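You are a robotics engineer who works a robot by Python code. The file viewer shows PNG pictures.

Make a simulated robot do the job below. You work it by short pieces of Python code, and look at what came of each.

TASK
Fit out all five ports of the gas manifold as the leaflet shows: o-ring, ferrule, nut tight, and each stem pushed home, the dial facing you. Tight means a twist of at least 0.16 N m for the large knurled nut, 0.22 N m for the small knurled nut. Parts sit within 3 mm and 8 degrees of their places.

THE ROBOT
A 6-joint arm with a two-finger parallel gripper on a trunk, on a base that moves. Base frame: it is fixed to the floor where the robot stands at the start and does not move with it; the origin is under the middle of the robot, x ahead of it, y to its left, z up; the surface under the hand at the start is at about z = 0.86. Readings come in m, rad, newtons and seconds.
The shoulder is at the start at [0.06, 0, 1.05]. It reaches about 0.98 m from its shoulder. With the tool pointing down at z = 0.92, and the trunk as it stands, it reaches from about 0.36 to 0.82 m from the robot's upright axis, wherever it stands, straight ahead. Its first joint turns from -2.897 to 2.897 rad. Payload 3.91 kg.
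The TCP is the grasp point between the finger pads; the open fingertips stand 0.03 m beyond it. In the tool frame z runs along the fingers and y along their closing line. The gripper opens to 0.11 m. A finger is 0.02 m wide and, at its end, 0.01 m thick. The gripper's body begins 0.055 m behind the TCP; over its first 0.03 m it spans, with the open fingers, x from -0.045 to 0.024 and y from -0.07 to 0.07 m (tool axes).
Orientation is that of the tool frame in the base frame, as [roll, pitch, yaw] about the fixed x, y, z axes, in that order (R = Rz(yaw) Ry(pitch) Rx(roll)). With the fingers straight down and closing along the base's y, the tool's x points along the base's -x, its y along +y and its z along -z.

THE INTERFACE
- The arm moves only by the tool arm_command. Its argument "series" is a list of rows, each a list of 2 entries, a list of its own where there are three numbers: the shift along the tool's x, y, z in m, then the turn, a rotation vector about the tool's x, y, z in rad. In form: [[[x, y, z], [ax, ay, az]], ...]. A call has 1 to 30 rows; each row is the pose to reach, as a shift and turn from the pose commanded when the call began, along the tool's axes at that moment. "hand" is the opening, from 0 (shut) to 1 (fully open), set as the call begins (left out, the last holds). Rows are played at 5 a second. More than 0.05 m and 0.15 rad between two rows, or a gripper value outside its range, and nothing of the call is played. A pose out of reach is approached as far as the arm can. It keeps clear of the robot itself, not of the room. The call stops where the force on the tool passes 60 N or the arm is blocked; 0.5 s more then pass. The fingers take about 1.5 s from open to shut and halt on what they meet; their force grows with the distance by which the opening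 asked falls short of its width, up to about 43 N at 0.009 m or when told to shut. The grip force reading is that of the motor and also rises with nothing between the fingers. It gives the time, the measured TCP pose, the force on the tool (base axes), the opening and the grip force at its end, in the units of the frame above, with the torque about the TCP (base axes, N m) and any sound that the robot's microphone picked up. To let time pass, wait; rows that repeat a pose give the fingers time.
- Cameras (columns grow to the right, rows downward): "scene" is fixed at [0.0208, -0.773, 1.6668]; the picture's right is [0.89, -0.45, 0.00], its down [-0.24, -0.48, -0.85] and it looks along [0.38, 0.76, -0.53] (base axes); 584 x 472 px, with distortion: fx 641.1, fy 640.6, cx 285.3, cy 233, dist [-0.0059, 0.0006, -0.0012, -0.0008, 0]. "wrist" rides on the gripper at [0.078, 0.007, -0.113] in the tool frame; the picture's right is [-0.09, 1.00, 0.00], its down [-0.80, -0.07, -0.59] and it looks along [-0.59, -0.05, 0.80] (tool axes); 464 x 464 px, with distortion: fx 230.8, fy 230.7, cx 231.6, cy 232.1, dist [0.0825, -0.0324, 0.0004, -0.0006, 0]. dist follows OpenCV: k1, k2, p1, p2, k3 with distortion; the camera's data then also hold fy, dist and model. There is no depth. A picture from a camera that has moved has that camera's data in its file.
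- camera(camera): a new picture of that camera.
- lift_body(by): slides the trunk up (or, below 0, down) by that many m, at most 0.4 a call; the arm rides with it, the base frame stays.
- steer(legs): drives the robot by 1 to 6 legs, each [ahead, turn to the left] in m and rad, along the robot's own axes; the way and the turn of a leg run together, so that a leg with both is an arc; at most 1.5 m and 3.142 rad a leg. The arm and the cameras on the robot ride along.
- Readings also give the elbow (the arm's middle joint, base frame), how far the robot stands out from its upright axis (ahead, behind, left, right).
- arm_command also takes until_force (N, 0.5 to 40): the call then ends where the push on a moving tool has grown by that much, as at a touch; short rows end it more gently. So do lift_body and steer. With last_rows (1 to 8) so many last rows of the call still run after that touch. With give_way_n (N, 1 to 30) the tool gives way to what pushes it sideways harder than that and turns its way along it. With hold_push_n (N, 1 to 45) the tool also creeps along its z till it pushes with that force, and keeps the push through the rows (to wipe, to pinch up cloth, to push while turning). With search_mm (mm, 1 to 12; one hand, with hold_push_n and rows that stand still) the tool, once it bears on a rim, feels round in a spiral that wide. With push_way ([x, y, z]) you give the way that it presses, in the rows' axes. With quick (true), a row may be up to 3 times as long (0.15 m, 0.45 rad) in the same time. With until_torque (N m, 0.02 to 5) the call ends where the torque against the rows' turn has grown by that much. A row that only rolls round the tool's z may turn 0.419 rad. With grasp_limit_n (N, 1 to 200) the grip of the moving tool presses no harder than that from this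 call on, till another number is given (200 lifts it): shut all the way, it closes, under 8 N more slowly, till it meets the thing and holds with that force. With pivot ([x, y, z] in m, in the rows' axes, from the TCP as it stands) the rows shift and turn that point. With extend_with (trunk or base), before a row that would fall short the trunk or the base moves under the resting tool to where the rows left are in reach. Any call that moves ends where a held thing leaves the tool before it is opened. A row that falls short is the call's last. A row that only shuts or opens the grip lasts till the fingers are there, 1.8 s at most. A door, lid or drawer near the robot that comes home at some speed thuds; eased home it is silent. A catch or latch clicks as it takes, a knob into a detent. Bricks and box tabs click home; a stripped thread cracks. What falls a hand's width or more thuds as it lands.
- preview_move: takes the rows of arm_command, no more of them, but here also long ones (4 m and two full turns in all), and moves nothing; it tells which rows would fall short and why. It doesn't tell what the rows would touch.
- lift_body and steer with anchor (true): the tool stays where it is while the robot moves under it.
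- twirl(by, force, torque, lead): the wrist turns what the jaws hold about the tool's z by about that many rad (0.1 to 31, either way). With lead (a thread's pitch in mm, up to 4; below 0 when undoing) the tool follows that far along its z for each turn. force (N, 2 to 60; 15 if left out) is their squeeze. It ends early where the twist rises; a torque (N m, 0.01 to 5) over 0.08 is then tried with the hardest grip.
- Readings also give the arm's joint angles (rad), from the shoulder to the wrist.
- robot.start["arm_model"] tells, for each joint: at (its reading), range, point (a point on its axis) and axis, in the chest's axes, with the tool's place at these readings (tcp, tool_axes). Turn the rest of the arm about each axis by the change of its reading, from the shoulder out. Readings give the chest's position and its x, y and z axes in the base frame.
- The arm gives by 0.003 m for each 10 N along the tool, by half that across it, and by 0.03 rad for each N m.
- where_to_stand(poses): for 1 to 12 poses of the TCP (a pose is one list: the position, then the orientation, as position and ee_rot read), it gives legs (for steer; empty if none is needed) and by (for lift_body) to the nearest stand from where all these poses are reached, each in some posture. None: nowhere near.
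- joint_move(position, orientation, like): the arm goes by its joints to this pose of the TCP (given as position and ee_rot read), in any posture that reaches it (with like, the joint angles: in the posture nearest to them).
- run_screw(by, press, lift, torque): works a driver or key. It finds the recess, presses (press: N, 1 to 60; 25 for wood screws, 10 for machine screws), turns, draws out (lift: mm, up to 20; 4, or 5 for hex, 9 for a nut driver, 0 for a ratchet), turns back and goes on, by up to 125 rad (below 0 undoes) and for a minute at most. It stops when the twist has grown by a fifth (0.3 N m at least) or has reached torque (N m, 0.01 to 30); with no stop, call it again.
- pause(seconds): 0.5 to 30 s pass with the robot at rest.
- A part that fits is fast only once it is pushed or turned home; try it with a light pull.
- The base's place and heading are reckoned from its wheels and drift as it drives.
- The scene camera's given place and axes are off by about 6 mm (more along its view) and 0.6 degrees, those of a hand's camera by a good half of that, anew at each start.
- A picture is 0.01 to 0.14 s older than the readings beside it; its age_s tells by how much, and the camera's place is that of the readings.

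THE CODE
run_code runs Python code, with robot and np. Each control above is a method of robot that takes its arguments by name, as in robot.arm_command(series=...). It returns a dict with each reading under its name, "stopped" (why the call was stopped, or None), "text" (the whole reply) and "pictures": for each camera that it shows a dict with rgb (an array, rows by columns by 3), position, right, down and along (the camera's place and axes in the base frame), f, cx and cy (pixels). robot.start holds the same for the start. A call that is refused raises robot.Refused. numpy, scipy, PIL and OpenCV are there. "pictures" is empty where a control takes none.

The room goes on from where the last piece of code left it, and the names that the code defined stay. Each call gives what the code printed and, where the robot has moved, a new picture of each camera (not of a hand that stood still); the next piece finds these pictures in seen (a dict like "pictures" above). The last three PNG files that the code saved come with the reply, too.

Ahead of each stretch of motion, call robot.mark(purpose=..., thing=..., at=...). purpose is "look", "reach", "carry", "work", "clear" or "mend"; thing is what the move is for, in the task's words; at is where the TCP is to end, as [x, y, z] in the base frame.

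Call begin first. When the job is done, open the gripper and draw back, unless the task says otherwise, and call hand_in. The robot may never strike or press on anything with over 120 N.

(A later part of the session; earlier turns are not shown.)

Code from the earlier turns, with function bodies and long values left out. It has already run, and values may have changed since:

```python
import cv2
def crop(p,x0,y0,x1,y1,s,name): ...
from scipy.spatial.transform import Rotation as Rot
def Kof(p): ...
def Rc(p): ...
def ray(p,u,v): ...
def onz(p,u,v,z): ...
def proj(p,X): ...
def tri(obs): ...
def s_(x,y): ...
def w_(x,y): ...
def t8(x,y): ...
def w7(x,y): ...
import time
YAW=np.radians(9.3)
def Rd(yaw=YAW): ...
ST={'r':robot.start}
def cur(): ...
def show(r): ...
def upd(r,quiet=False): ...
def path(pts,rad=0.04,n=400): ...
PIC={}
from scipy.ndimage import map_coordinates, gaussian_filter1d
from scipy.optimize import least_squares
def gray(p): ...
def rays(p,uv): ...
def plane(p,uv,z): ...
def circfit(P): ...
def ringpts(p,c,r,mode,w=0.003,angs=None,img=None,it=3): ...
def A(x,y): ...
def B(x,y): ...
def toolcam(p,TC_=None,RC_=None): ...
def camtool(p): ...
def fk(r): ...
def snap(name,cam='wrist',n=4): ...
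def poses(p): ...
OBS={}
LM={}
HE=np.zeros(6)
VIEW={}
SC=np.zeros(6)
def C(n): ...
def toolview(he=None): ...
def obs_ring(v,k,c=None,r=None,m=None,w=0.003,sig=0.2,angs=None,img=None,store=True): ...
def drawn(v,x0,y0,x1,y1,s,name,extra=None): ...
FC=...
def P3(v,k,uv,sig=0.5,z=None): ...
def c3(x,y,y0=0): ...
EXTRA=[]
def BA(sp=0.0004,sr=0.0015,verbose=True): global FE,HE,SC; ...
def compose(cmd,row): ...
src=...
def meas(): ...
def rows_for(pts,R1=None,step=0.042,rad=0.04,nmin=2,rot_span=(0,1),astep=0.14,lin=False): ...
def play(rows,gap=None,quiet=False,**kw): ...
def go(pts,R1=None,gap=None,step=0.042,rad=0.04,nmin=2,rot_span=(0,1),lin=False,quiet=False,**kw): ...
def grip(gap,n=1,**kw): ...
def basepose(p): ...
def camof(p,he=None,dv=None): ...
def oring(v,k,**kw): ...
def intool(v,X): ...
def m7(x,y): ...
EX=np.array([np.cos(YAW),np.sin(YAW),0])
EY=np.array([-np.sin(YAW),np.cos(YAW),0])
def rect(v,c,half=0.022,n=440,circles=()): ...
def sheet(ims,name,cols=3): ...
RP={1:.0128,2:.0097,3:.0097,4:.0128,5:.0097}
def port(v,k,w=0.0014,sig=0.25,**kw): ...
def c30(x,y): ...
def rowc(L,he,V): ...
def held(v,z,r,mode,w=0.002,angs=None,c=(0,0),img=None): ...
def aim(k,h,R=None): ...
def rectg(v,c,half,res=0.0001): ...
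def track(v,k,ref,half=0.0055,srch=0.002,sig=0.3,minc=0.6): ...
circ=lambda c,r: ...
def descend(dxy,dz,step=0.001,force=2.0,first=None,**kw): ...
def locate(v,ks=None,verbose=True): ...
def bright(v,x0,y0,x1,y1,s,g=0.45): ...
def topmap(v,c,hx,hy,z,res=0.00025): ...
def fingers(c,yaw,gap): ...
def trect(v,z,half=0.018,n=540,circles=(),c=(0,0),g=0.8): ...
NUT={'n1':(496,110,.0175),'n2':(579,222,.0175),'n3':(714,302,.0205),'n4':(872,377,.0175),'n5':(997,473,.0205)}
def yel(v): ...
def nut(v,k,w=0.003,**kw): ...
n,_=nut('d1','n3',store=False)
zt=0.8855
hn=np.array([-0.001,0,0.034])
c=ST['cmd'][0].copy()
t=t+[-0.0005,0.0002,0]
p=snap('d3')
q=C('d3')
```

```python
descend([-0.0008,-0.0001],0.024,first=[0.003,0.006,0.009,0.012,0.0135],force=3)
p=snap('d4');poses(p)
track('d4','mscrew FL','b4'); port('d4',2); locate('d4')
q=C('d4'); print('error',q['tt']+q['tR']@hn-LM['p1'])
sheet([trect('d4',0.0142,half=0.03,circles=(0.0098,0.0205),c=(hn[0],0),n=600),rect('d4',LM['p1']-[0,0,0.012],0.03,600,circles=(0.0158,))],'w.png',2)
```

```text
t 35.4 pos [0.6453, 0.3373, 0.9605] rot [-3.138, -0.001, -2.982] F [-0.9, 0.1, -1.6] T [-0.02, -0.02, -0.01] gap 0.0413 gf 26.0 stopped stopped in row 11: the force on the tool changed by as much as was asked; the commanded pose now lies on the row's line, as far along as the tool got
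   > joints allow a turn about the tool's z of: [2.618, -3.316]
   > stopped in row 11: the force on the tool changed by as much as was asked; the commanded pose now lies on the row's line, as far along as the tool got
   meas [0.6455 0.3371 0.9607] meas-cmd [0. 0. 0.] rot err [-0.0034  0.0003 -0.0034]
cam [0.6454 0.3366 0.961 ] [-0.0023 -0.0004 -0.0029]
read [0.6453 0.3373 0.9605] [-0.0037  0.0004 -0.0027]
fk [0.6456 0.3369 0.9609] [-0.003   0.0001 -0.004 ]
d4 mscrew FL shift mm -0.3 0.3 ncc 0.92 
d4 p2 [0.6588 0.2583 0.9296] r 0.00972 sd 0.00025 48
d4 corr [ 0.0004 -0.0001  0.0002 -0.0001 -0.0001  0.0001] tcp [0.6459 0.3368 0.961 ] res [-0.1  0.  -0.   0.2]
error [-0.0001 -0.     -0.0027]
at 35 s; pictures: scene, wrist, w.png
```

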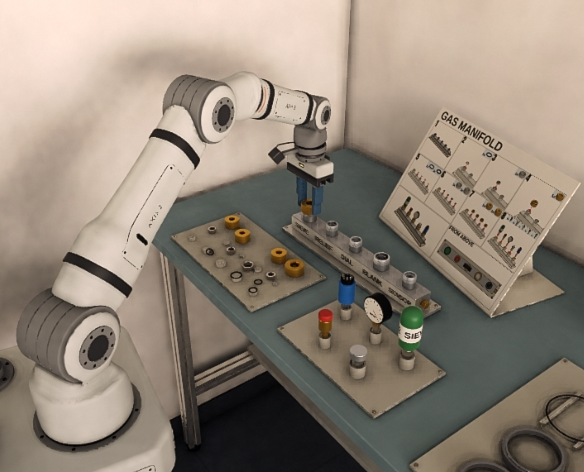

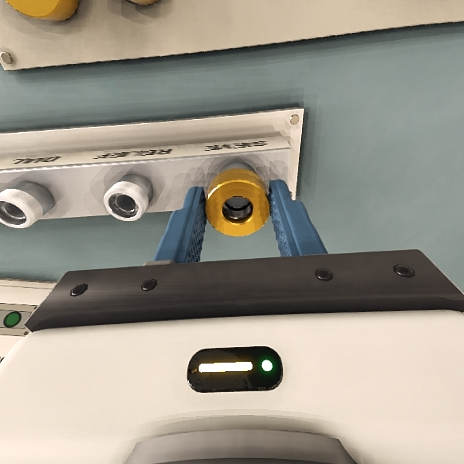

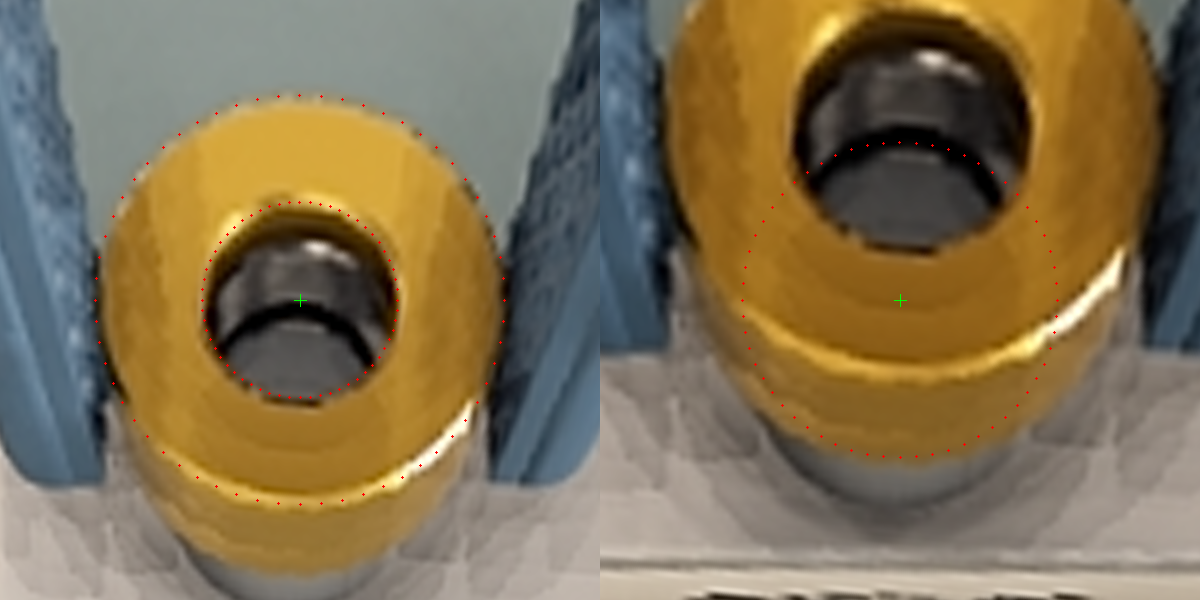

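```python
robot.mark(purpose='work',thing='large knurled nut',at=[0.6469,0.3369,0.957])
rows=[[[0,0,0],[0,0,a]] for a in (0.2,0.55,0.95,1.35,1.75,2.1,2.35)]
try:
    r=upd(robot.arm_command(series=rows,pivot=[-0.001,0,0],hold_push_n=3,until_torque=0.2))
    print(r['joint angles'],meas()[0])
    p=snap('d5');poses(p)
    sheet([trect('d4',0.0142,half=0.03,circles=(0.0098,0.0205),c=(hn[0],0),n=600),trect('d5',0.0142,half=0.03,circles=(0.0098,0.0205),c=(hn[0],0),n=600)],'w.png',2)
except robot.Refused as e: print('refused',e)
```

```text
t 37.4 pos [0.65, 0.3392, 0.9616] rot [-3.14, -0.009, 0.949] F [8.2, 3.6, 2.0] T [0.13, -0.05, 0.07] gap 0.0414 gf 25.6 stopped None
   > joints allow a turn about the tool's z of: [0.175, -5.585]
[-0.522, 0.85, 0.0, 1.148, 0.003, 1.138, 2.71] [0.6494 0.339  0.9608]
cam [0.6519 0.3401 0.9605] [ 0.0055  0.0049 -2.3522]
read [0.65   0.3392 0.9616] [ 0.0087  0.0078 -2.3549]
fk [0.6488 0.3388 0.96  ] [ 0.0054  0.0046 -2.3515]
at 37 s; pictures: scene, wrist, w.png
```

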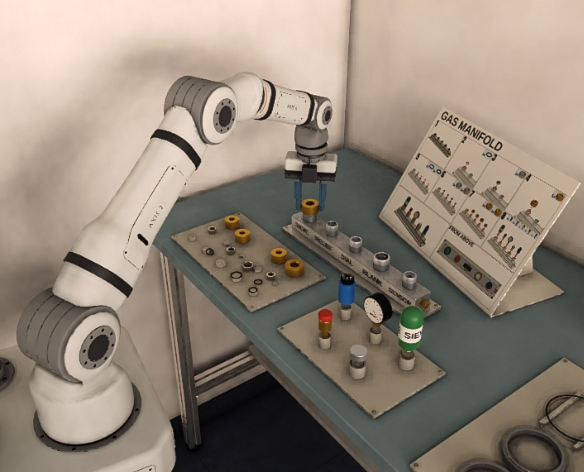

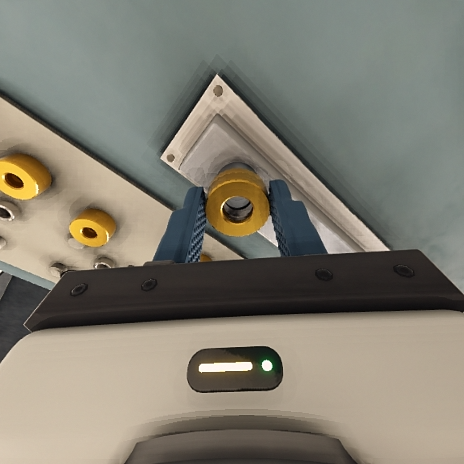

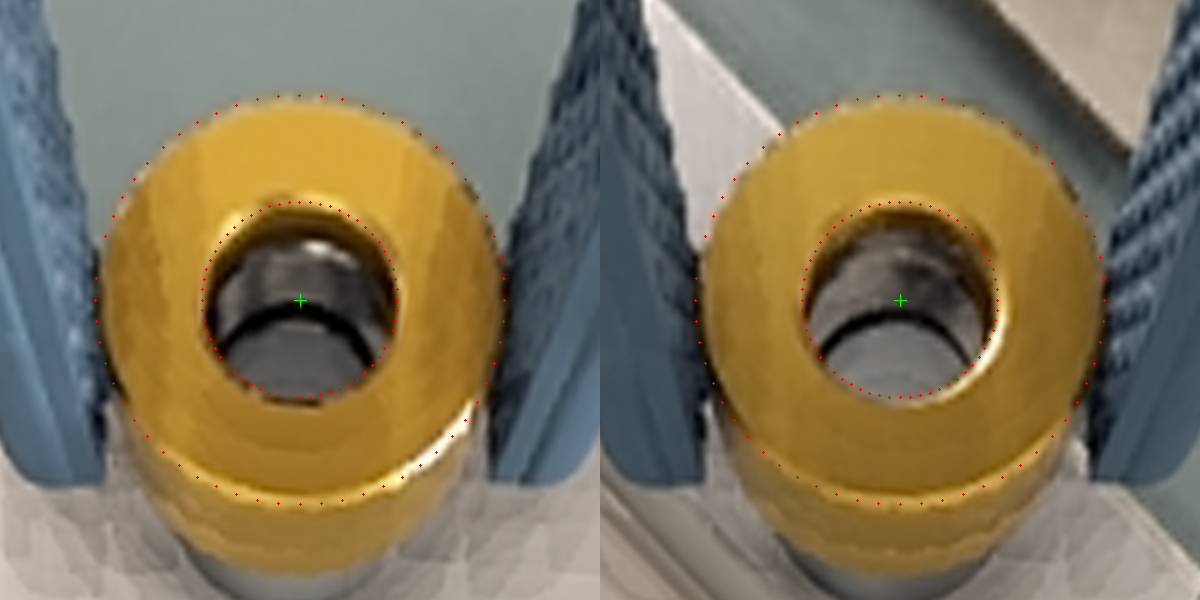

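```python
crop(PIC['d5'],150,65,250,175,10,'w.png',)
q=C('d5')
for k in('mscrew FL','mscrew BL'): print(k,proj(q,LM[k]))
track('d5','mscrew FL','b4',srch=0.004,minc=0.4); track('d5','mscrew BL','b1',srch=0.004,minc=0.4)
crop(PIC['d5'],0,140,130,280,8,'w2.png',)
```

```text
mscrew FL [[169.9469 161.4206]]
mscrew BL [[215.6216  94.0329]]
d5 mscrew FL shift mm 2.8 1.8 ncc 0.78 
d5 mscrew BL shift mm 2.9 0.4 ncc 0.87
at 37 s; pictures: w.png, w2.png
```

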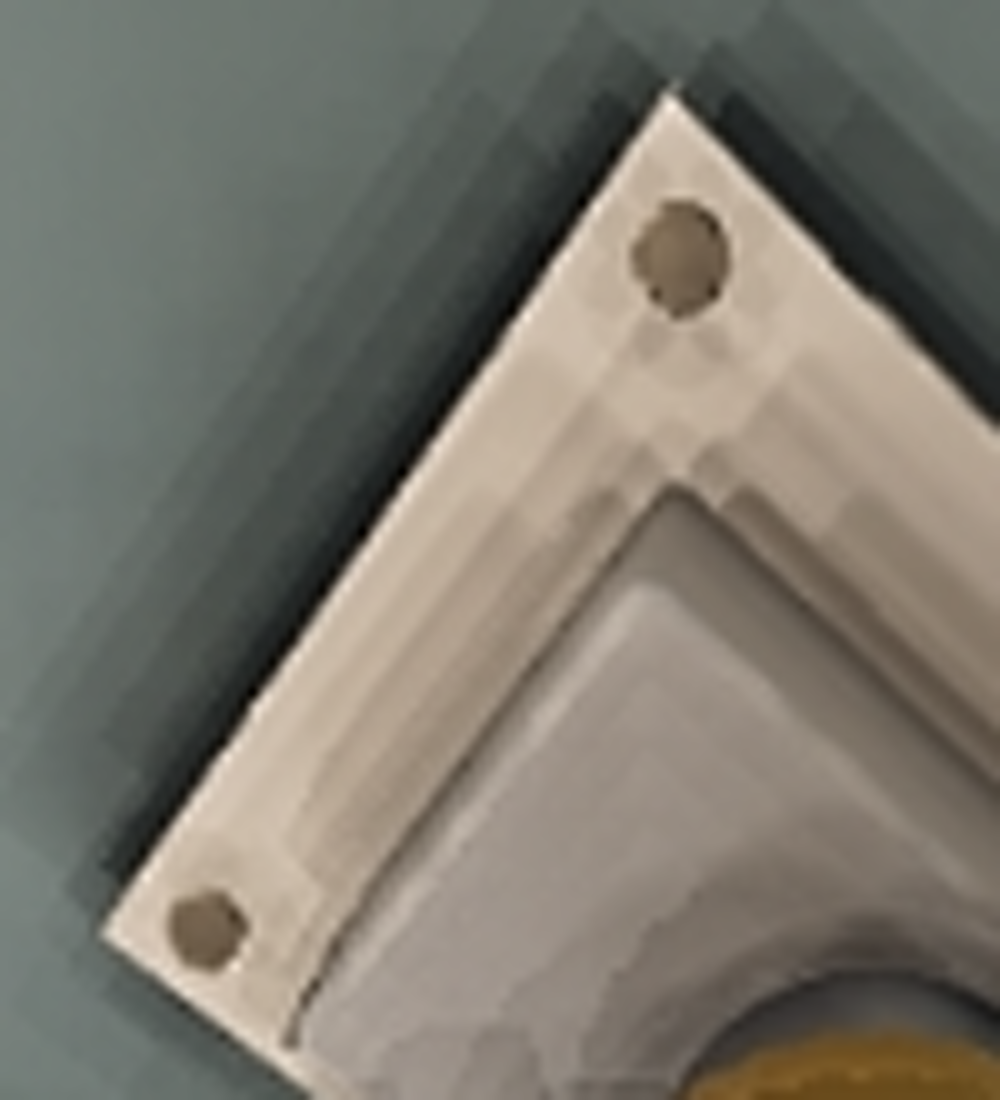

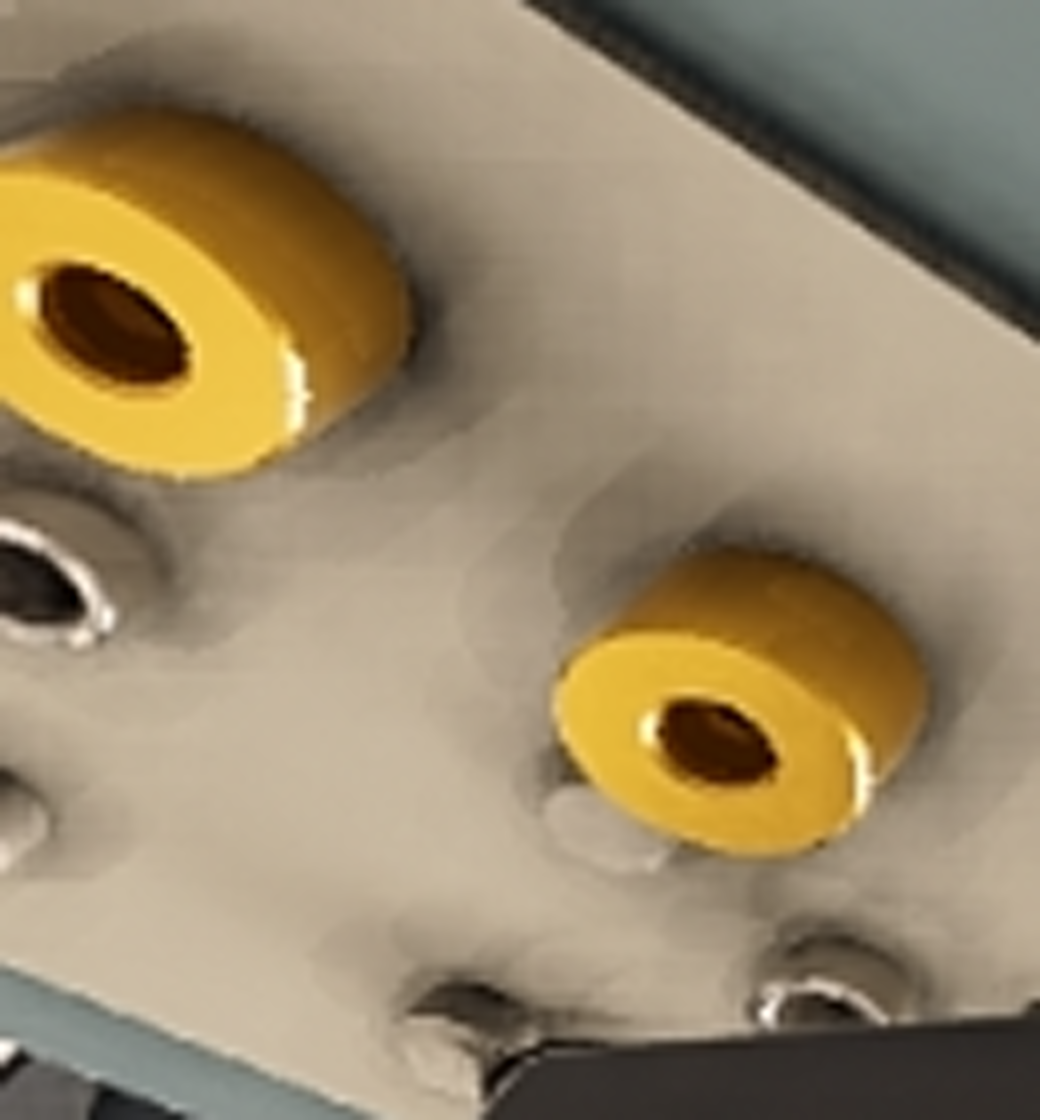

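```python
NPIX=proj(toolview(),[-0.0009,0,0.0142])[0]
def nutc(L,he,V):
    e=onz(toolview(he),*NPIX,0.0142); out=[]
    for v in('d4','d5'):
        q=camof(PIC[v],he,V[v]); out+=list(((q['tt']+q['tR']@e)-L['p1'])[:2]/0.0003)
    return np.array(out)
EXTRA.append(nutc)
def BA(sp=0.0005,sr=0.0012,verbose=False):
    global HE,SC,FE,FX
    vs=sorted({v for v,k in OBS if PIC[v]['cam']=='wrist'}); ks=sorted({k for v,k in OBS})
    byv={}
    for (v,k),(uv,s) in OBS.items(): byv.setdefault(v,[]).append((k,uv,s))
    x0=np.r_[HE,SC,0.001,0.0095,np.concatenate([VIEW.get(v,np.zeros(6)) for v in vs]),np.concatenate([LM[k] for k in ks])]
    def un(x):
        return x[:6],x[6:12],x[12:14],{v:x[14+6*i:20+6*i] for i,v in enumerate(vs)},{k:x[14+6*len(vs)+3*i:][:3] for i,k in enumerate(ks)}
    def f(x):
        he,sc,e,V,L=un(x); r=[he[:3]/0.003,he[3:]/0.006,sc[:3]/0.007,sc[3:]/0.01,[e[0]/0.001,(e[1]-0.0095)/0.001]]
        for v in vs: r+= [V[v][:3]/sp,V[v][3:]/sr]
        for v,o in byv.items():
            q=camof(PIC[v],he,V[v] if v in V else sc)
            U=proj(q,[L[k] for k,_,_ in o]); r.append(((U-np.array([u for _,u,_ in o]))/np.array([s for _,_,s in o])[:,None]).ravel())
        q=toolview(he)
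        for g,l,rr in FC: r.append((proj(q,[[e[1],-g/2-e[0],0.03],[e[1],g/2+e[0],0.03]])-np.array([l,rr])).ravel()/0.5)
        for ex in EXTRA: r.append(np.atleast_1d(ex(L,he,V)))
        return np.concatenate(r)
    res=least_squares(f,x0,x_scale=0.001,loss='soft_l1',f_scale=2,max_nfev=15)
    HE,SC,FE,V,L=un(res.x); VIEW.update(V); LM.update(L)
    cov=np.linalg.pinv(res.jac.T@res.jac); sd=np.sqrt(np.diag(cov)); s=un(sd)
    print('rms',np.sqrt(np.mean(res.fun**2)),'HE',HE,'+-',s[0],'e',FE,'SC',SC)
    if verbose:
        for v in vs: print(v,V[v])
        for k in ks: print(k,LM[k],s[4][k])
    return s
t0=time.time(); s=BA(verbose=True); print(time.time()-t0)
print('nut in hand',onz(toolview(),*NPIX,0.0142), C('d4')['tt'],C('d5')['tt'])
```

```text
rms 0.4257576772604294 HE [-0.0043 -0.0026  0.0022  0.0052 -0.004   0.0023] +- [0.0004 0.0003 0.0004 0.0012 0.002  0.0014] e [0.001  0.0085] SC [-0.0053 -0.0038 -0.0022  0.0016 -0.0013 -0.0103]
a1 [0.0002 0.0009 0.0003 0.0005 0.0001 0.0001]
a2 [-0.0002  0.     -0.0003 -0.     -0.0002  0.0002]
a3 [-0.0002 -0.0005  0.0004 -0.0001 -0.     -0.0004]
a4 [ 0.0003 -0.0003 -0.0005 -0.0006 -0.0001  0.0007]
a5 [ 0.      0.     -0.0004 -0.0001  0.     -0.0001]
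b1 [-0.0001  0.0003  0.0002 -0.0001  0.0001 -0.0007]
b2 [ 0.0001  0.0001 -0.0004 -0.0001  0.      0.0001]
b3 [-0.0005 -0.0001 -0.0004 -0.      0.0002  0.0001]
b4 [-0.0001 -0.0006  0.0001  0.0001 -0.     -0.0002]
c1 [-0.      0.0001  0.0003  0.      0.0001  0.0003]
c4 [ 0.0002  0.0003  0.0003  0.0001 -0.0001  0.0001]
c5 [ 0.0001 -0.0001  0.0001 -0.     -0.     -0.0001]
c6 [ 0.     -0.0002  0.0002  0.     -0.0001 -0.0002]
d3 [-0.0001  0.0003 -0.     -0.0001  0.0001  0.0001]
d4 [ 0.0003 -0.0001  0.     -0.0001  0.0001  0.0001]
d5 [-0.0001 -0.0002 -0.0001 -0.0002 -0.0001  0.0003]
w0 [ 0.0003  0.0001  0.      0.0003 -0.0003 -0.0005]
blank top [ 0.4975 -0.1065  0.92  ] [0.0011 0.0008 0.0016]
fL1 [0.46   0.2711 0.8751] [0.0005 0.0004 0.0006]
fL2 [0.4076 0.4135 0.8751] [0.0004 0.0004 0.0005]
fS1 [0.4885 0.2166 0.8754] [0.0005 0.0004 0.0004]
fS2 [0.451  0.3434 0.8754] [0.0005 0.0004 0.0005]
fS3 [0.4464 0.4454 0.8754] [0.0004 0.0004 0.0004]
mscrew BL [0.6739 0.3891 0.8684] [0.0004 0.0004 0.0009]
mscrew BR [ 0.7384 -0.0202  0.8683] [0.0017 0.0018 0.0009]
mscrew FL [0.6085 0.3795 0.8683] [0.0003 0.0003 0.0008]
mscrew FR [ 0.6732 -0.0312  0.8683] [0.0017 0.0012 0.0009]
nut5 top [0.5433 0.2134 0.8853] [0.0021 0.0033 0.0035]
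oL1 [0.423  0.2474 0.8749] [0.0004 0.0003 0.0005]
oL2 [0.4131 0.3106 0.8749] [0.0004 0.0003 0.0005]
oS1 [0.4327 0.1843 0.875 ] [0.0005 0.0004 0.0004]
oS2 [0.458  0.2141 0.867 ] [0.0004 0.0003 0.0003]
p1 [0.6483 0.3371 0.9296] [0.0003 0.0002 0.0003]
p2 [0.6607 0.2583 0.9295] [0.0003 0.0003 0.0003]
p3 [0.6731 0.1795 0.9295] [0.0004 0.0005 0.0004]
p4 [0.6855 0.1007 0.9294] [0.0005 0.0007 0.0004]
p5 [0.6979 0.0219 0.9294] [0.0007 0.0009 0.0005]
parts screw BL [0.536  0.4951 0.8659] [0.0005 0.0005 0.0005]
parts screw BR [0.5865 0.1728 0.8658] [0.0005 0.0004 0.0004]
parts screw FL [0.3624 0.4677 0.866 ] [0.0005 0.0005 0.0005]
parts screw FR [0.4126 0.1452 0.8658] [0.0005 0.0005 0.0004]
red top [ 0.4831 -0.0183  0.9408] [0.0011 0.001  0.0018]
stemtray screw BR [ 0.6292 -0.1699  0.8671] [0.0015 0.0009 0.0018]
stemtray screw FL [0.4358 0.0596 0.8656] [0.0006 0.0006 0.0007]
stemtray screw FR [ 0.4754 -0.1937  0.8659] [0.0011 0.0008 0.0015]
8.99988865852356
nut in hand [-0.0024  0.      0.0142] [0.6458 0.3368 0.9609] [0.6497 0.339  0.9604]
at 37 s; pictures: none, as the robot has not moved
```

```python
R0=ST['cmd'][1]; p0=ST['cmd'][0]; R1=R0@Rot.from_rotvec([0,0,2.35]).as_matrix()
pc=p0+R0@[-0.001,0,0]-R1@[-0.001,0,0]; pc[2]=0.9604
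ST['cmd']=(pc,R1)
grip(0.050)
def roll_rows(dp,ang,mx=0.40):
    n=int(np.ceil(abs(ang)/mx+1)); a=1.0/n if n>2 else 0.5
    for n in range(2,31):
        t=np.arange(1,n+1)/n; a=min(0.5,1.5/n); vm=1/(1-a)
        u=np.where(t<a,vm*t*t/(2*a),np.where(t>1-a,1-vm*(1-t)**2/(2*a),vm*(t-a/2)))
        if np.diff(np.r_[0,u]).max()*abs(ang)<=mx: break
    d=ST['cmd'][1].T@np.array(dp)
    return [[list(map(float,d*x)),[0,0,float(ang*x)]] for x in u]
m,_=meas(); tgt=np.array([LM['p1'][0],LM['p1'][1],0.9604]); 
dp=np.array([0.6474,0.3372,0.9604])-ST['cmd'][0]; print(dp, tgt-m)
play(roll_rows(dp,-2.35))
p=snap('d6');poses(p)
track('d6','mscrew FL','b4'); port('d6',2); locate('d6')
print(C('d6')['tt']-LM['p1'])
sheet([rect(v,LM['p1']+[0,0,0.017],0.03,600,circles=(0.0098,0.0205,)) for v in('d4','d6')],'w.png',2)
```

```text
t 38.8 pos [0.6485, 0.3392, 0.9612] rot [-3.138, -0.007, 0.942] F [-0.6, 0.5, -0.5] T [0.0, 0.0, 0.03] gap 0.0504 gf 0.0 stopped None
   > mean force: [-0.51, -0.23, -0.41]
   > joints allow a turn about the tool's z of: [0.175, -5.585]
   meas [0.6488 0.3388 0.9617] meas-cmd [2.5518 0.9854 1.2924] rot err [ 0.0076 -0.0022 -0.0101]
[ 0.0012 -0.0006  0.    ] [-0.0005 -0.0017 -0.0013]
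t 40.9 pos [0.6481, 0.339, 0.9595] rot [3.141, 0.002, -2.976] F [0.4, 0.4, 0.2] T [0.0, 0.02, 0.01] gap 0.0504 gf 0.0 stopped None
   > joints allow a turn about the tool's z of: [2.618, -3.316]
   meas [0.6486 0.3375 0.9591] meas-cmd [ 1.1757  0.2752 -1.2673] rot err [ 0.0008 -0.0014  0.0035]
cam [0.6472 0.3383 0.9585] [ 0.0023 -0.0014  0.005 ]
read [0.6481 0.339  0.9595] [ 0.0009 -0.0019  0.0033]
fk [0.6491 0.336  0.9588] [ 0.0007 -0.001   0.0037]
d6 mscrew FL shift mm 0.3 0.6 ncc 0.96 
d6 p2 [0.6611 0.2589 0.9295] r 0.00969 sd 0.00019 48
d6 corr [-0.0002 -0.0005 -0.     -0.     -0.0001 -0.0004] tcp [0.6481 0.3368 0.9588] res [-0.   0.3 -0.3 -0.4]
[-0.0002 -0.0003  0.0293]
at 41 s; pictures: scene, wrist, w.png
```

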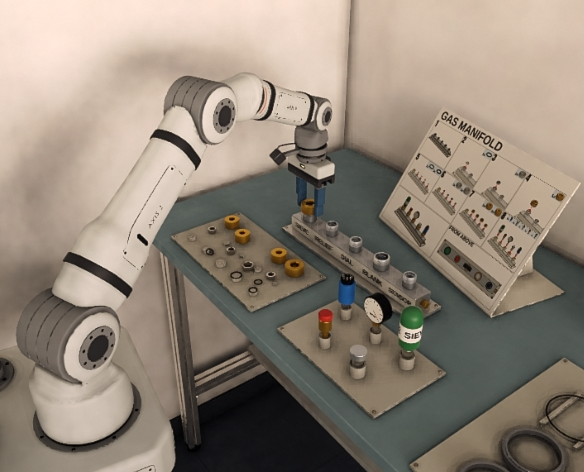

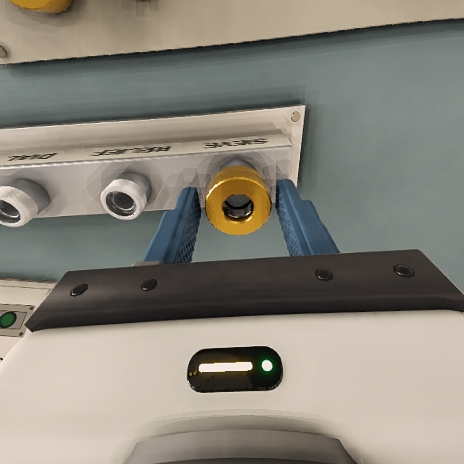

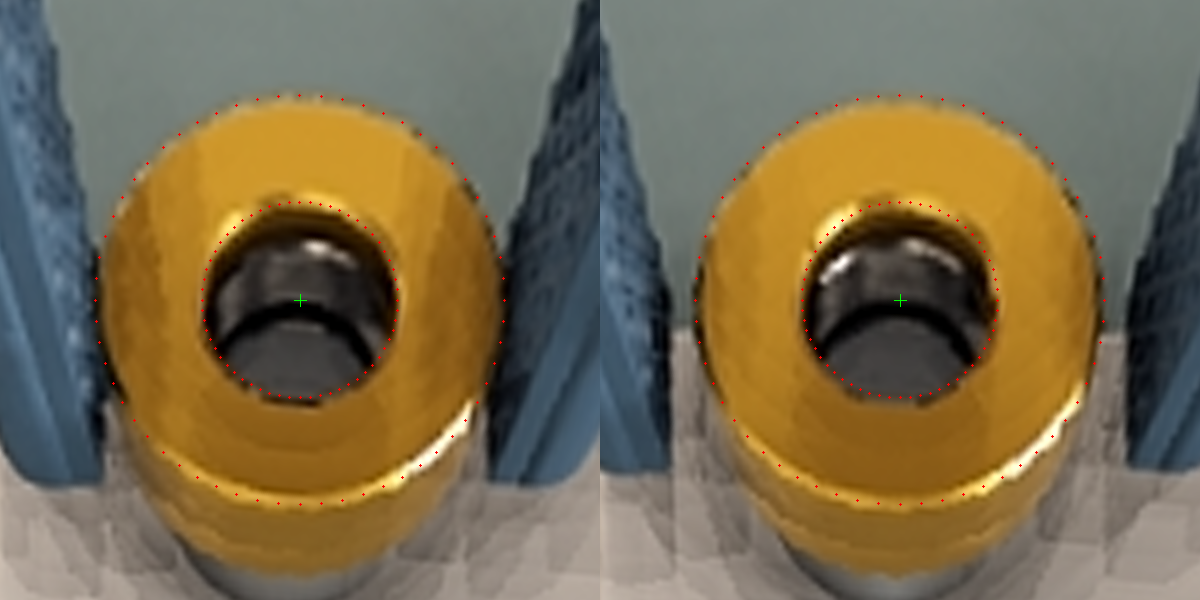

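```python
r=upd(robot.twirl(by=12.6,force=15,torque=0.24,lead=1.5))
print(r['joint angles'],meas()[0])
p=snap('d7');poses(p)
sheet([rect(v,LM['p1']+[0,0,0.017],0.03,600,circles=(0.0098,0.0205,)) for v in('d6','d7')],'w.png',2)
```

```text
t 92.6 pos [0.6483, 0.3378, 0.9556] rot [-3.139, -0.006, -3.015] F [0.2, 0.0, -0.3] T [0.0, -0.03, -0.02] gap 0.0622 gf 0.1 stopped None
   > mean force: [-0.14, 0.04, 0.07]
   > fingers rolled: 12.601
   > strokes: 6
[-0.52, 0.86, 0.0, 1.145, 0.0, 1.143, 0.396] [0.6486 0.3369 0.9558]
cam [0.6469 0.3362 0.9554] [-0.0026  0.0058 -0.0365]
read [0.6483 0.3378 0.9556] [-0.0034  0.0056 -0.0357]
fk [0.649  0.3359 0.956 ] [-0.0033  0.0057 -0.0383]
at 93 s; pictures: scene, wrist, w.png
```

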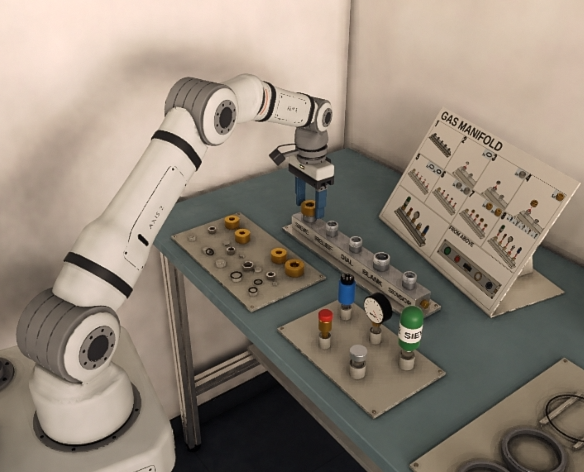

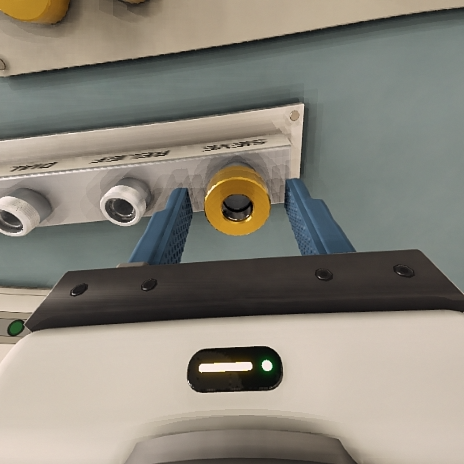

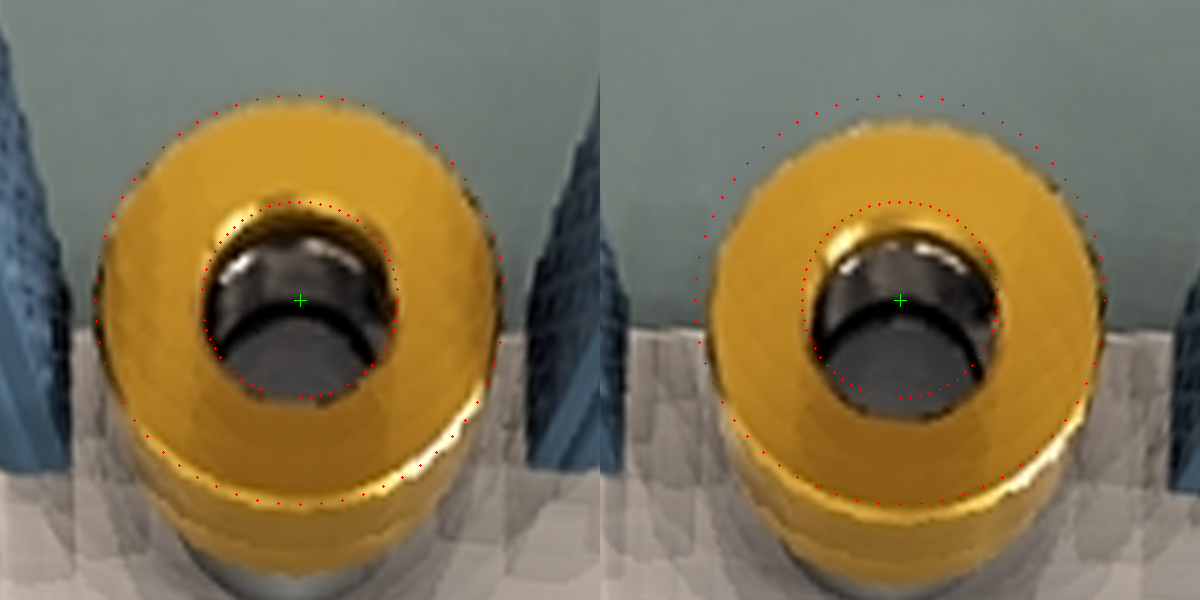

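```python
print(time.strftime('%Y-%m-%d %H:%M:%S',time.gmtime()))
q=C('s1')
BLc=onz(q,*src[3],0.862); BRc=onz(q,*src[2],0.862); print(BLc,BRc)
e=(BRc-BLc)/np.linalg.norm(BRc-BLc)
for nm,uv,b in (('TL',src[0],BLc),('TR',src[1],BRc)):
    o,d=ray(q,*uv); X=o+d*((b-o)@e)/(d@e); print(nm,X)
for k in range(1,6): print(k,'dist port to leaflet foot',np.cross(e,BLc-LM['p%d'%k])[2])
track('d7','mscrew FL','b4'); port('d7',2); locate('d7')
def nut_z(v,k):
    """height of a nut's top over the port's rim from its far outline and its hole's near edge"""
    q=C(v); P=LM['p%d'%k]; Rn=0.02065 if RP[k]>0.01 else 0.0175
    d=(P-q['position']); d[2]=0; d/=np.linalg.norm(d); a0=np.degrees(np.arctan2(d[1],d[0]))
    z=0.014
    for i in range(3):
        U,_,_,_=ringpts(q,P+[0,0,z],Rn,'down',w=0.003,angs=a0+np.arange(-45,46,5),img=yel(v),it=1)
        r=least_squares(lambda x: np.linalg.norm((plane(q,U,P[2]+x[0])-P)[:,:2],axis=1)-Rn,[z]); z=r.x[0]
    return z
for v in('d4','d6','d7'): print(v,nut_z(v,1))
```

```text
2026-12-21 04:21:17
Traceback (most recent call last):
  File "code42", line 4, in <module>
    BLc=onz(q,*src[3],0.862); BRc=onz(q,*src[2],0.862); print(BLc,BRc)
               ~~~^^^
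KeyError: 3
at 93 s; pictures: none, as the robot has not moved
```

```python
LF=np.float32([[367,60],[1054,438],[607,1112],[45,607]])/5+np.float32([370,95])-0.4
q=C('s1')
BLc=onz(q,*LF[3],0.862); BRc=onz(q,*LF[2],0.862); print(BLc,BRc)
e=(BRc-BLc)/np.linalg.norm(BRc-BLc)
for nm,uv,b in (('TL',LF[0],BLc),('TR',LF[1],BRc)):
    o,d=ray(q,*uv); X=o+d*((b-o)@e)/(d@e); print(nm,X)
for k in range(1,6): print(k,'dist port to leaflet foot',np.cross(e,BLc-LM['p%d'%k])[2])
track('d7','mscrew FL','b4'); port('d7',2); locate('d7')
def nut_z(v,k):
    q=C(v); P=LM['p%d'%k]; Rn=0.02065 if RP[k]>0.01 else 0.0175
    d=(P-q['position']); d[2]=0; d/=np.linalg.norm(d); a0=np.degrees(np.arctan2(d[1],d[0]))
    z=0.015
    for i in range(3):
        U,_,_,_=ringpts(q,P+[0,0,z],Rn,'down',w=0.003,angs=a0+np.arange(-45,46,5),img=yel(v),it=1)
        r=least_squares(lambda x: np.linalg.norm((plane(q,U,P[2]+x[0])-P)[:,:2],axis=1)-Rn,[z]); z=r.x[0]
    return z
for v in('d4','d6','d7'): print(v,nut_z(v,1))
```

```text
[0.8414 0.3314 0.862 ] [ 0.8172 -0.0934  0.862 ]
TL [0.9916 0.3229 1.1224]
TR [ 0.9622 -0.1017  1.1277]
1 dist port to leaflet foot 0.19307900379882123
2 dist port to leaflet foot 0.1762127087278965
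3 dist port to leaflet foot 0.15935768835190658
4 dist port to leaflet foot 0.1424977244065353
5 dist port to leaflet foot 0.12563567402960185
d7 mscrew FL shift mm 0.0 -0.7 ncc 0.93 
d7 p2 [0.661  0.2573 0.9295] r 0.00975 sd 0.00022 48
d7 corr [-0.      0.0008 -0.0002  0.0004  0.     -0.0001] tcp [0.6482 0.3372 0.9555] res [ 0.3  0.   0.3 -0.1]
d4 0.01607658927802562
d6 0.015710965939095232
d7 0.012715193101574164
at 93 s; pictures: none, as the robot has not moved
```

```python
ST['cmd']=(np.array([0.6474,0.3372,0.9570]),Rd(YAW-0.037))
play(roll_rows([0,0,0],-3.0),gap=0.050)
grip(0.0385)
def screw_rows(ang,step,pitch=0.0015,pivot=None):
    n=int(np.ceil(ang/step+1)); t=np.arange(1,n+1)/n; a=min(0.5,1.0/n); vm=1/(1-a)
    u=np.where(t<a,vm*t*t/(2*a),np.where(t>1-a,1-vm*(1-t)**2/(2*a),vm*(t-a/2)))
    return [[[0,0,float(pitch*ang*x/2/np.pi)],[0,0,float(ang*x)]] for x in u]
def stroke(ang,step,**kw):
    c0=ST['cmd']; j0=ST['r']['joint angles'][6]
    r=play(screw_rows(ang,step),**kw)
    if r['stopped']:
        d=r['joint angles'][6]-j0
        ST['cmd']=compose(c0,[[0,0,0.0015*d/2/np.pi],[0,0,d]])
    print('   j7',j0,'->',r['joint angles'][6]); return r
r=stroke(5.5,0.25,until_torque=0.1)
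```

```text
t 95.0 pos [0.6486, 0.3377, 0.9558] rot [3.138, 0.009, -0.01] F [-0.6, -0.3, -0.2] T [0.01, 0.01, 0.0] gap 0.0506 gf 0.0 stopped None
   > joints allow a turn about the tool's z of: [5.585, -0.349]
   meas [0.6488 0.3369 0.956 ] meas-cmd [ 1.4274 -0.3386 -0.9624] rot err [-0.0035  0.0097  0.0056]
t 96.2 pos [0.6479, 0.3377, 0.9554] rot [3.137, 0.011, -0.008] F [-1.0, -0.9, -1.1] T [0.11, -0.03, 0.03] gap 0.0415 gf 12.3 stopped None
   > mean force: [-0.46, -0.46, -0.05]
   > joints allow a turn about the tool's z of: [5.585, -0.349]
   meas [0.6485 0.3369 0.9557] meas-cmd [ 1.0689 -0.2724 -1.3237] rot err [-0.0037  0.0102  0.0076]
t 101.2 pos [0.647, 0.3368, 0.9543] rot [-3.139, 0.001, 0.766] F [-0.6, -0.4, 1.4] T [-0.13, -0.08, 0.05] gap 0.0412 gf 11.6 stopped None
   > joints allow a turn about the tool's z of: [0.0, -5.76]
   meas [0.6477 0.3363 0.9546] meas-cmd [ 0.2864 -0.8751 -1.1179] rot err [ 0.0008  0.0028 -0.0015]
   j7 -2.613 -> 2.896
at 101 s; pictures: scene, wrist
```

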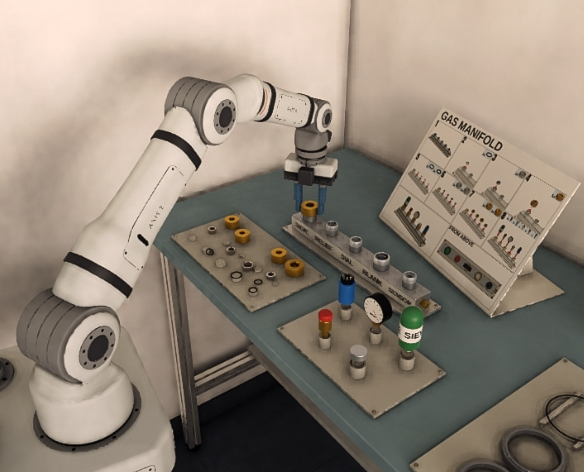

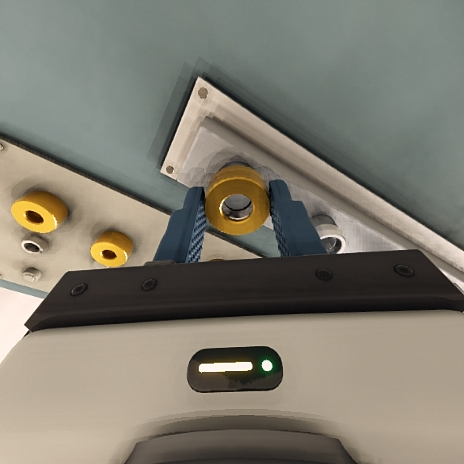

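```python
p=snap('d8')
track('d8','mscrew FL','d5',srch=0.003); track('d8','mscrew BL','d5',srch=0.003); locate('d8'); print(nut_z('d8',1))
sheet([bright(v,222,188,254,226,16,0.6) for v in('d6','d7','d8')],'w.png',3)
```

```text
d8 mscrew FL shift mm -1.2 -0.4 ncc 0.97 
d8 mscrew BL shift mm -1.0 -0.4 ncc 0.94 
d8 corr [ 0.0008  0.0005 -0.0003  0.0002 -0.0005  0.0001] tcp [0.6487 0.3368 0.9544] res [ 1.1 -0.4 -0.8 -0.5]
0.011508849870078292
at 101 s; pictures: w.png
```

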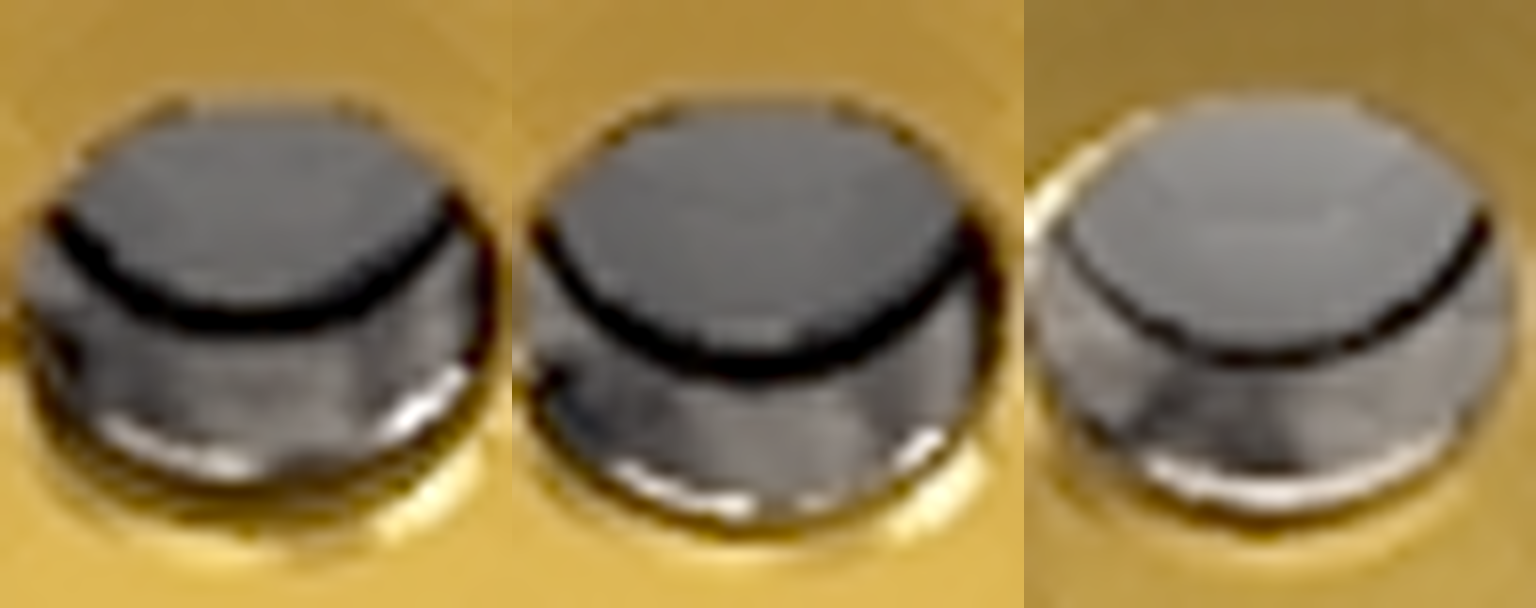

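```python
grip(0.050,quiet=True)
play(roll_rows([0.0002,0.0002,0],-4.5))
grip(0.0385)
r=stroke(4.4,0.2,until_torque=0.1)
```

```text
t 105.5 pos [0.6481, 0.338, 0.9542] rot [3.134, 0.0, -1.008] F [0.2, 0.6, 0.2] T [0.04, 0.0, 0.01] gap 0.0502 gf 0.1 stopped None
   > joints allow a turn about the tool's z of: [4.538, -1.396]
   meas [0.6483 0.3376 0.9544] meas-cmd [ 0.7424  0.1796 -1.3327] rot err [-0.0036  0.0061  0.008 ]
t 106.2 pos [0.6469, 0.337, 0.9544] rot [3.134, 0.0, -1.008] F [-1.0, -0.1, 0.0] T [0.04, -0.05, 0.01] gap 0.0417 gf 14.1 stopped None
   > mean force: [-0.42, 0.06, 0.06]
   > joints allow a turn about the tool's z of: [4.538, -1.396]
   meas [0.6475 0.3369 0.9546] meas-cmd [-0.0758 -0.513  -1.1326] rot err [-0.004   0.0069  0.008 ]
t 107.7 pos [0.647, 0.337, 0.9543] rot [3.136, 0.0, -1.416] F [-0.3, -0.1, 2.1] T [-0.05, 0.21, -0.05] gap 0.0417 gf 14.4 stopped stopped in row 4: the torque grew by the amount asked; the commanded pose is now the measured one
   > joints allow a turn about the tool's z of: [4.189, -1.745]
   > stopped in row 4: the torque grew by the amount asked; the commanded pose is now the measured one
   meas [0.6478 0.3365 0.9548] meas-cmd [0. 0. 0.] rot err [0. 0. 0.]
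   j7 -1.611 -> -1.204
at 108 s; pictures: scene, wrist
```

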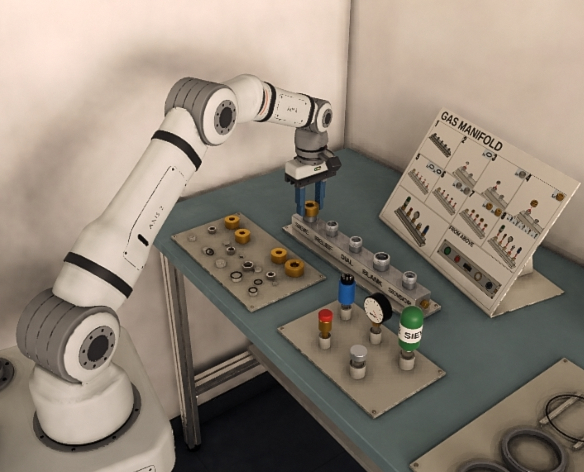

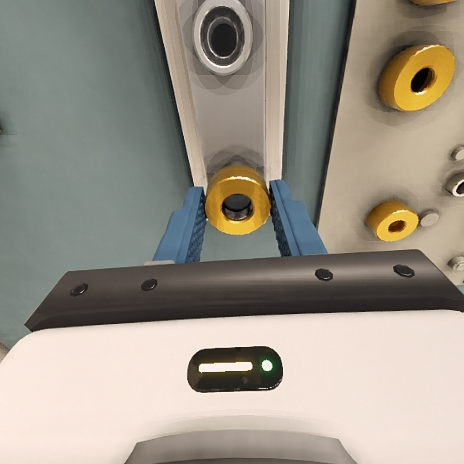

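```python
def tighten(T,step=0.03,n=30):
    c0=ST['cmd']; j0=ST['r']['joint angles'][6]
    rows=[[[0,0,0.0015*step*(i+1)/2/np.pi],[0,0,step*(i+1)]] for i in range(n)]
    r=play(rows,until_torque=T)
    if r['stopped']: ST['cmd']=meas()
    print('   j7',j0,'->',r['joint angles'][6]); return r
r=tighten(0.26)
```

```text
t 116.7 pos [0.6499, 0.3383, 0.9566] rot [-3.141, -0.005, -2.164] F [-0.8, 0.3, 0.8] T [-0.02, -0.01, 0.08] gap 0.0406 gf 9.0 stopped stopped in row 27: the torque grew by the amount asked; the commanded pose is now the measured one
   > joints allow a turn about the tool's z of: [3.316, -2.443]
   > stopped in row 27: the torque grew by the amount asked; the commanded pose is now the measured one
   meas [0.6493 0.3376 0.9556] meas-cmd [0. 0. 0.] rot err [0. 0. 0.]
   j7 -1.204 -> -0.456
at 117 s; pictures: scene, wrist
```

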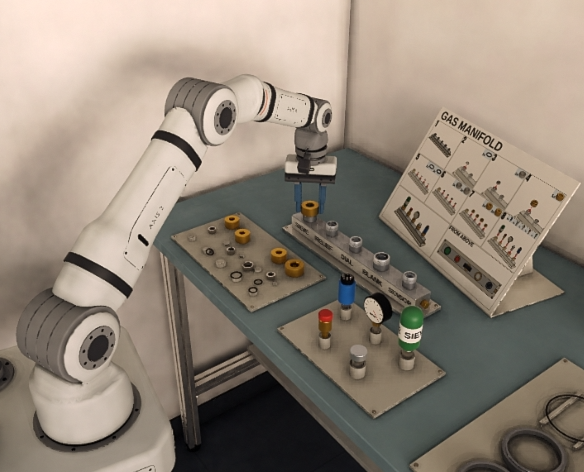

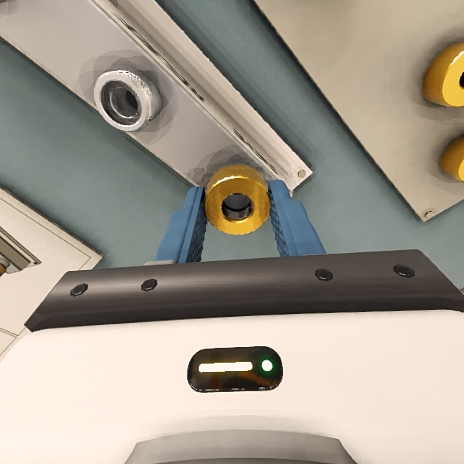

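```python
r=grip(0.031)
T0=r['ft_torque'][2]
r=tighten(0.26-T0,step=0.02)
```

```text
t 117.2 pos [0.6499, 0.3383, 0.9566] rot [-3.14, -0.006, -2.163] F [-0.8, 0.2, 0.0] T [0.12, -0.14, 0.0] gap 0.0405 gf 42.2 stopped None
   > mean force: [-0.49, -0.08, 0.76]
   > joints allow a turn about the tool's z of: [3.316, -2.443]
   meas [0.6496 0.3377 0.956 ] meas-cmd [0.2833 0.1177 0.3674] rot err [-0.0001 -0.001   0.0005]
t 118.2 pos [0.6499, 0.3383, 0.9566] rot [3.14, -0.006, -2.187] F [-1.3, 0.6, 1.4] T [0.0, 0.43, -0.05] gap 0.0404 gf 41.3 stopped stopped in row 3: the torque grew by the amount asked; the commanded pose is now the measured one
   > joints allow a turn about the tool's z of: [3.316, -2.443]
   > stopped in row 3: the torque grew by the amount asked; the commanded pose is now the measured one
   meas [0.6496 0.3377 0.956 ] meas-cmd [0. 0. 0.] rot err [0. 0. 0.]
   j7 -0.456 -> -0.433
at 118 s; pictures: scene, wrist
```

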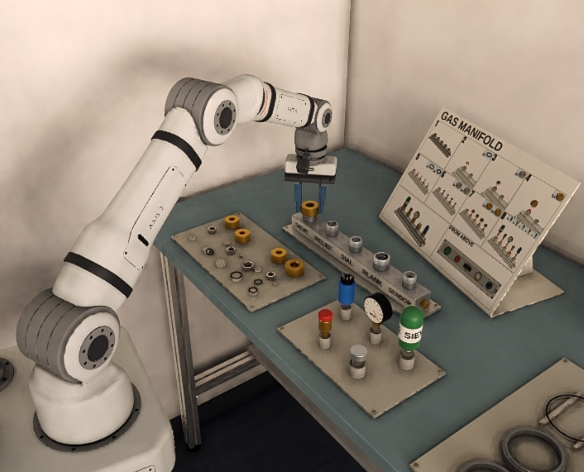

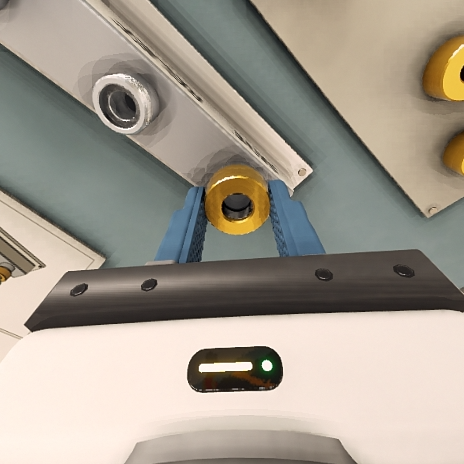

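```python
p=snap('d9'); track('d9','mscrew FL','b4',srch=0.003); port('d9',2,w=0.002); locate('d9'); print('nut top',nut_z('d9',1))
def tcirc(x,r=0.0078,n=48):
    R=Rot.from_rotvec([x[3],x[4],0]).as_matrix(); a=np.arange(n)*2*np.pi/n
    return x[:3]+r*np.c_[np.cos(a),np.sin(a),0*a]@R.T
from scipy.spatial import cKDTree
def edge_pts(v,x,mode,tube=0.0013,n=36):
    q=C(v); g=gray(q); P=tcirc(x,n=n); U=proj(q,P); T=np.roll(U,-1,0)-np.roll(U,1,0); N=np.c_[T[:,1],-T[:,0]]; N/=np.linalg.norm(N,axis=1)[:,None]
    if ((U-U.mean(0))*N).sum()<0: N=-N
    sc=q['f']/((x[:3]-q['position'])@q['along']); out=[]
    s=np.linspace(-0.003,0.003,61)*sc+(tube*sc if mode=='up' else 0)
    for u,nn in zip(U,N):
        L=u+s[:,None]*nn; val=gaussian_filter1d(map_coordinates(g,[L[:,1],L[:,0]],order=1),3,mode='nearest')
        sg=np.gradient(np.log(val+25)) if mode=='up' else -val; i=sg.argmax()
        if 2<i<58: out.append(L[i]-(tube*sc*nn if mode=='up' else 0))
    return np.array(out)
X0,_=tri([(C('a2'),220+528/7,125+306/7),(C('s1'),185+447/18-.5,220+570/18-.5)]); print(X0)
x=np.r_[X0,0.5,0]
VS={'a1':'up','a2':'up','a4':'up','a5':'up','s1':'dark'}
for it in range(4):
    E={v:edge_pts(v,x,m) for v,m in VS.items()}
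    def f(x): return np.concatenate([cKDTree(proj(C(v),tcirc(x,n=720))).query(E[v])[0] for v in VS])
    r=least_squares(f,x,x_scale=[.001]*3+[.1]*2,loss='soft_l1',f_scale=0.3,diff_step=None); x=r.x
    print(x,np.degrees(np.linalg.norm(x[3:])),np.sqrt(np.mean(r.fun**2)))
O3=x
ims=[]
for v in VS:
    q=C(v); u=proj(q,x[:3])[0].round().astype(int); h=25 if v!='s1' else 10; s=400/(2*h)
    im=cv2.resize(np.ascontiguousarray(q['rgb'][u[1]-h:u[1]+h,u[0]-h:u[0]+h]),(400,400),interpolation=cv2.INTER_CUBIC)
    for a in proj(q,tcirc(x)): cv2.circle(im,(int((a[0]-u[0]+h+.5)*s),int((a[1]-u[1]+h+.5)*s)),1,(255,0,0),-1)
    ims.append(im)
sheet(ims,'w.png')
```

```text
d9 mscrew FL shift mm 0.4 1.1 ncc 0.89 
d9 p2 [0.6617 0.2587 0.9295] r 0.00986 sd 0.00038 48
d9 corr [-0.0005 -0.0005 -0.0008  0.0001 -0.0003 -0.0009] tcp [0.6486 0.3374 0.9546] res [-1.1  0.3  0.6 -0.7]
nut top 0.011554619733076072
[0.4074 0.361  0.8715]
[0.4074 0.3606 0.8714 0.4739 0.1078] 27.844303922823897 0.29019853026427767
[0.4074 0.3606 0.8714 0.4749 0.1059] 27.87845345484665 0.30070150017253716
[0.4074 0.3606 0.8714 0.4751 0.106 ] 27.888487207371565 0.3023611651772631
[0.4074 0.3606 0.8714 0.4752 0.1063] 27.901846927201564 0.30180830290282173
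at 118 s; pictures: w.png
```

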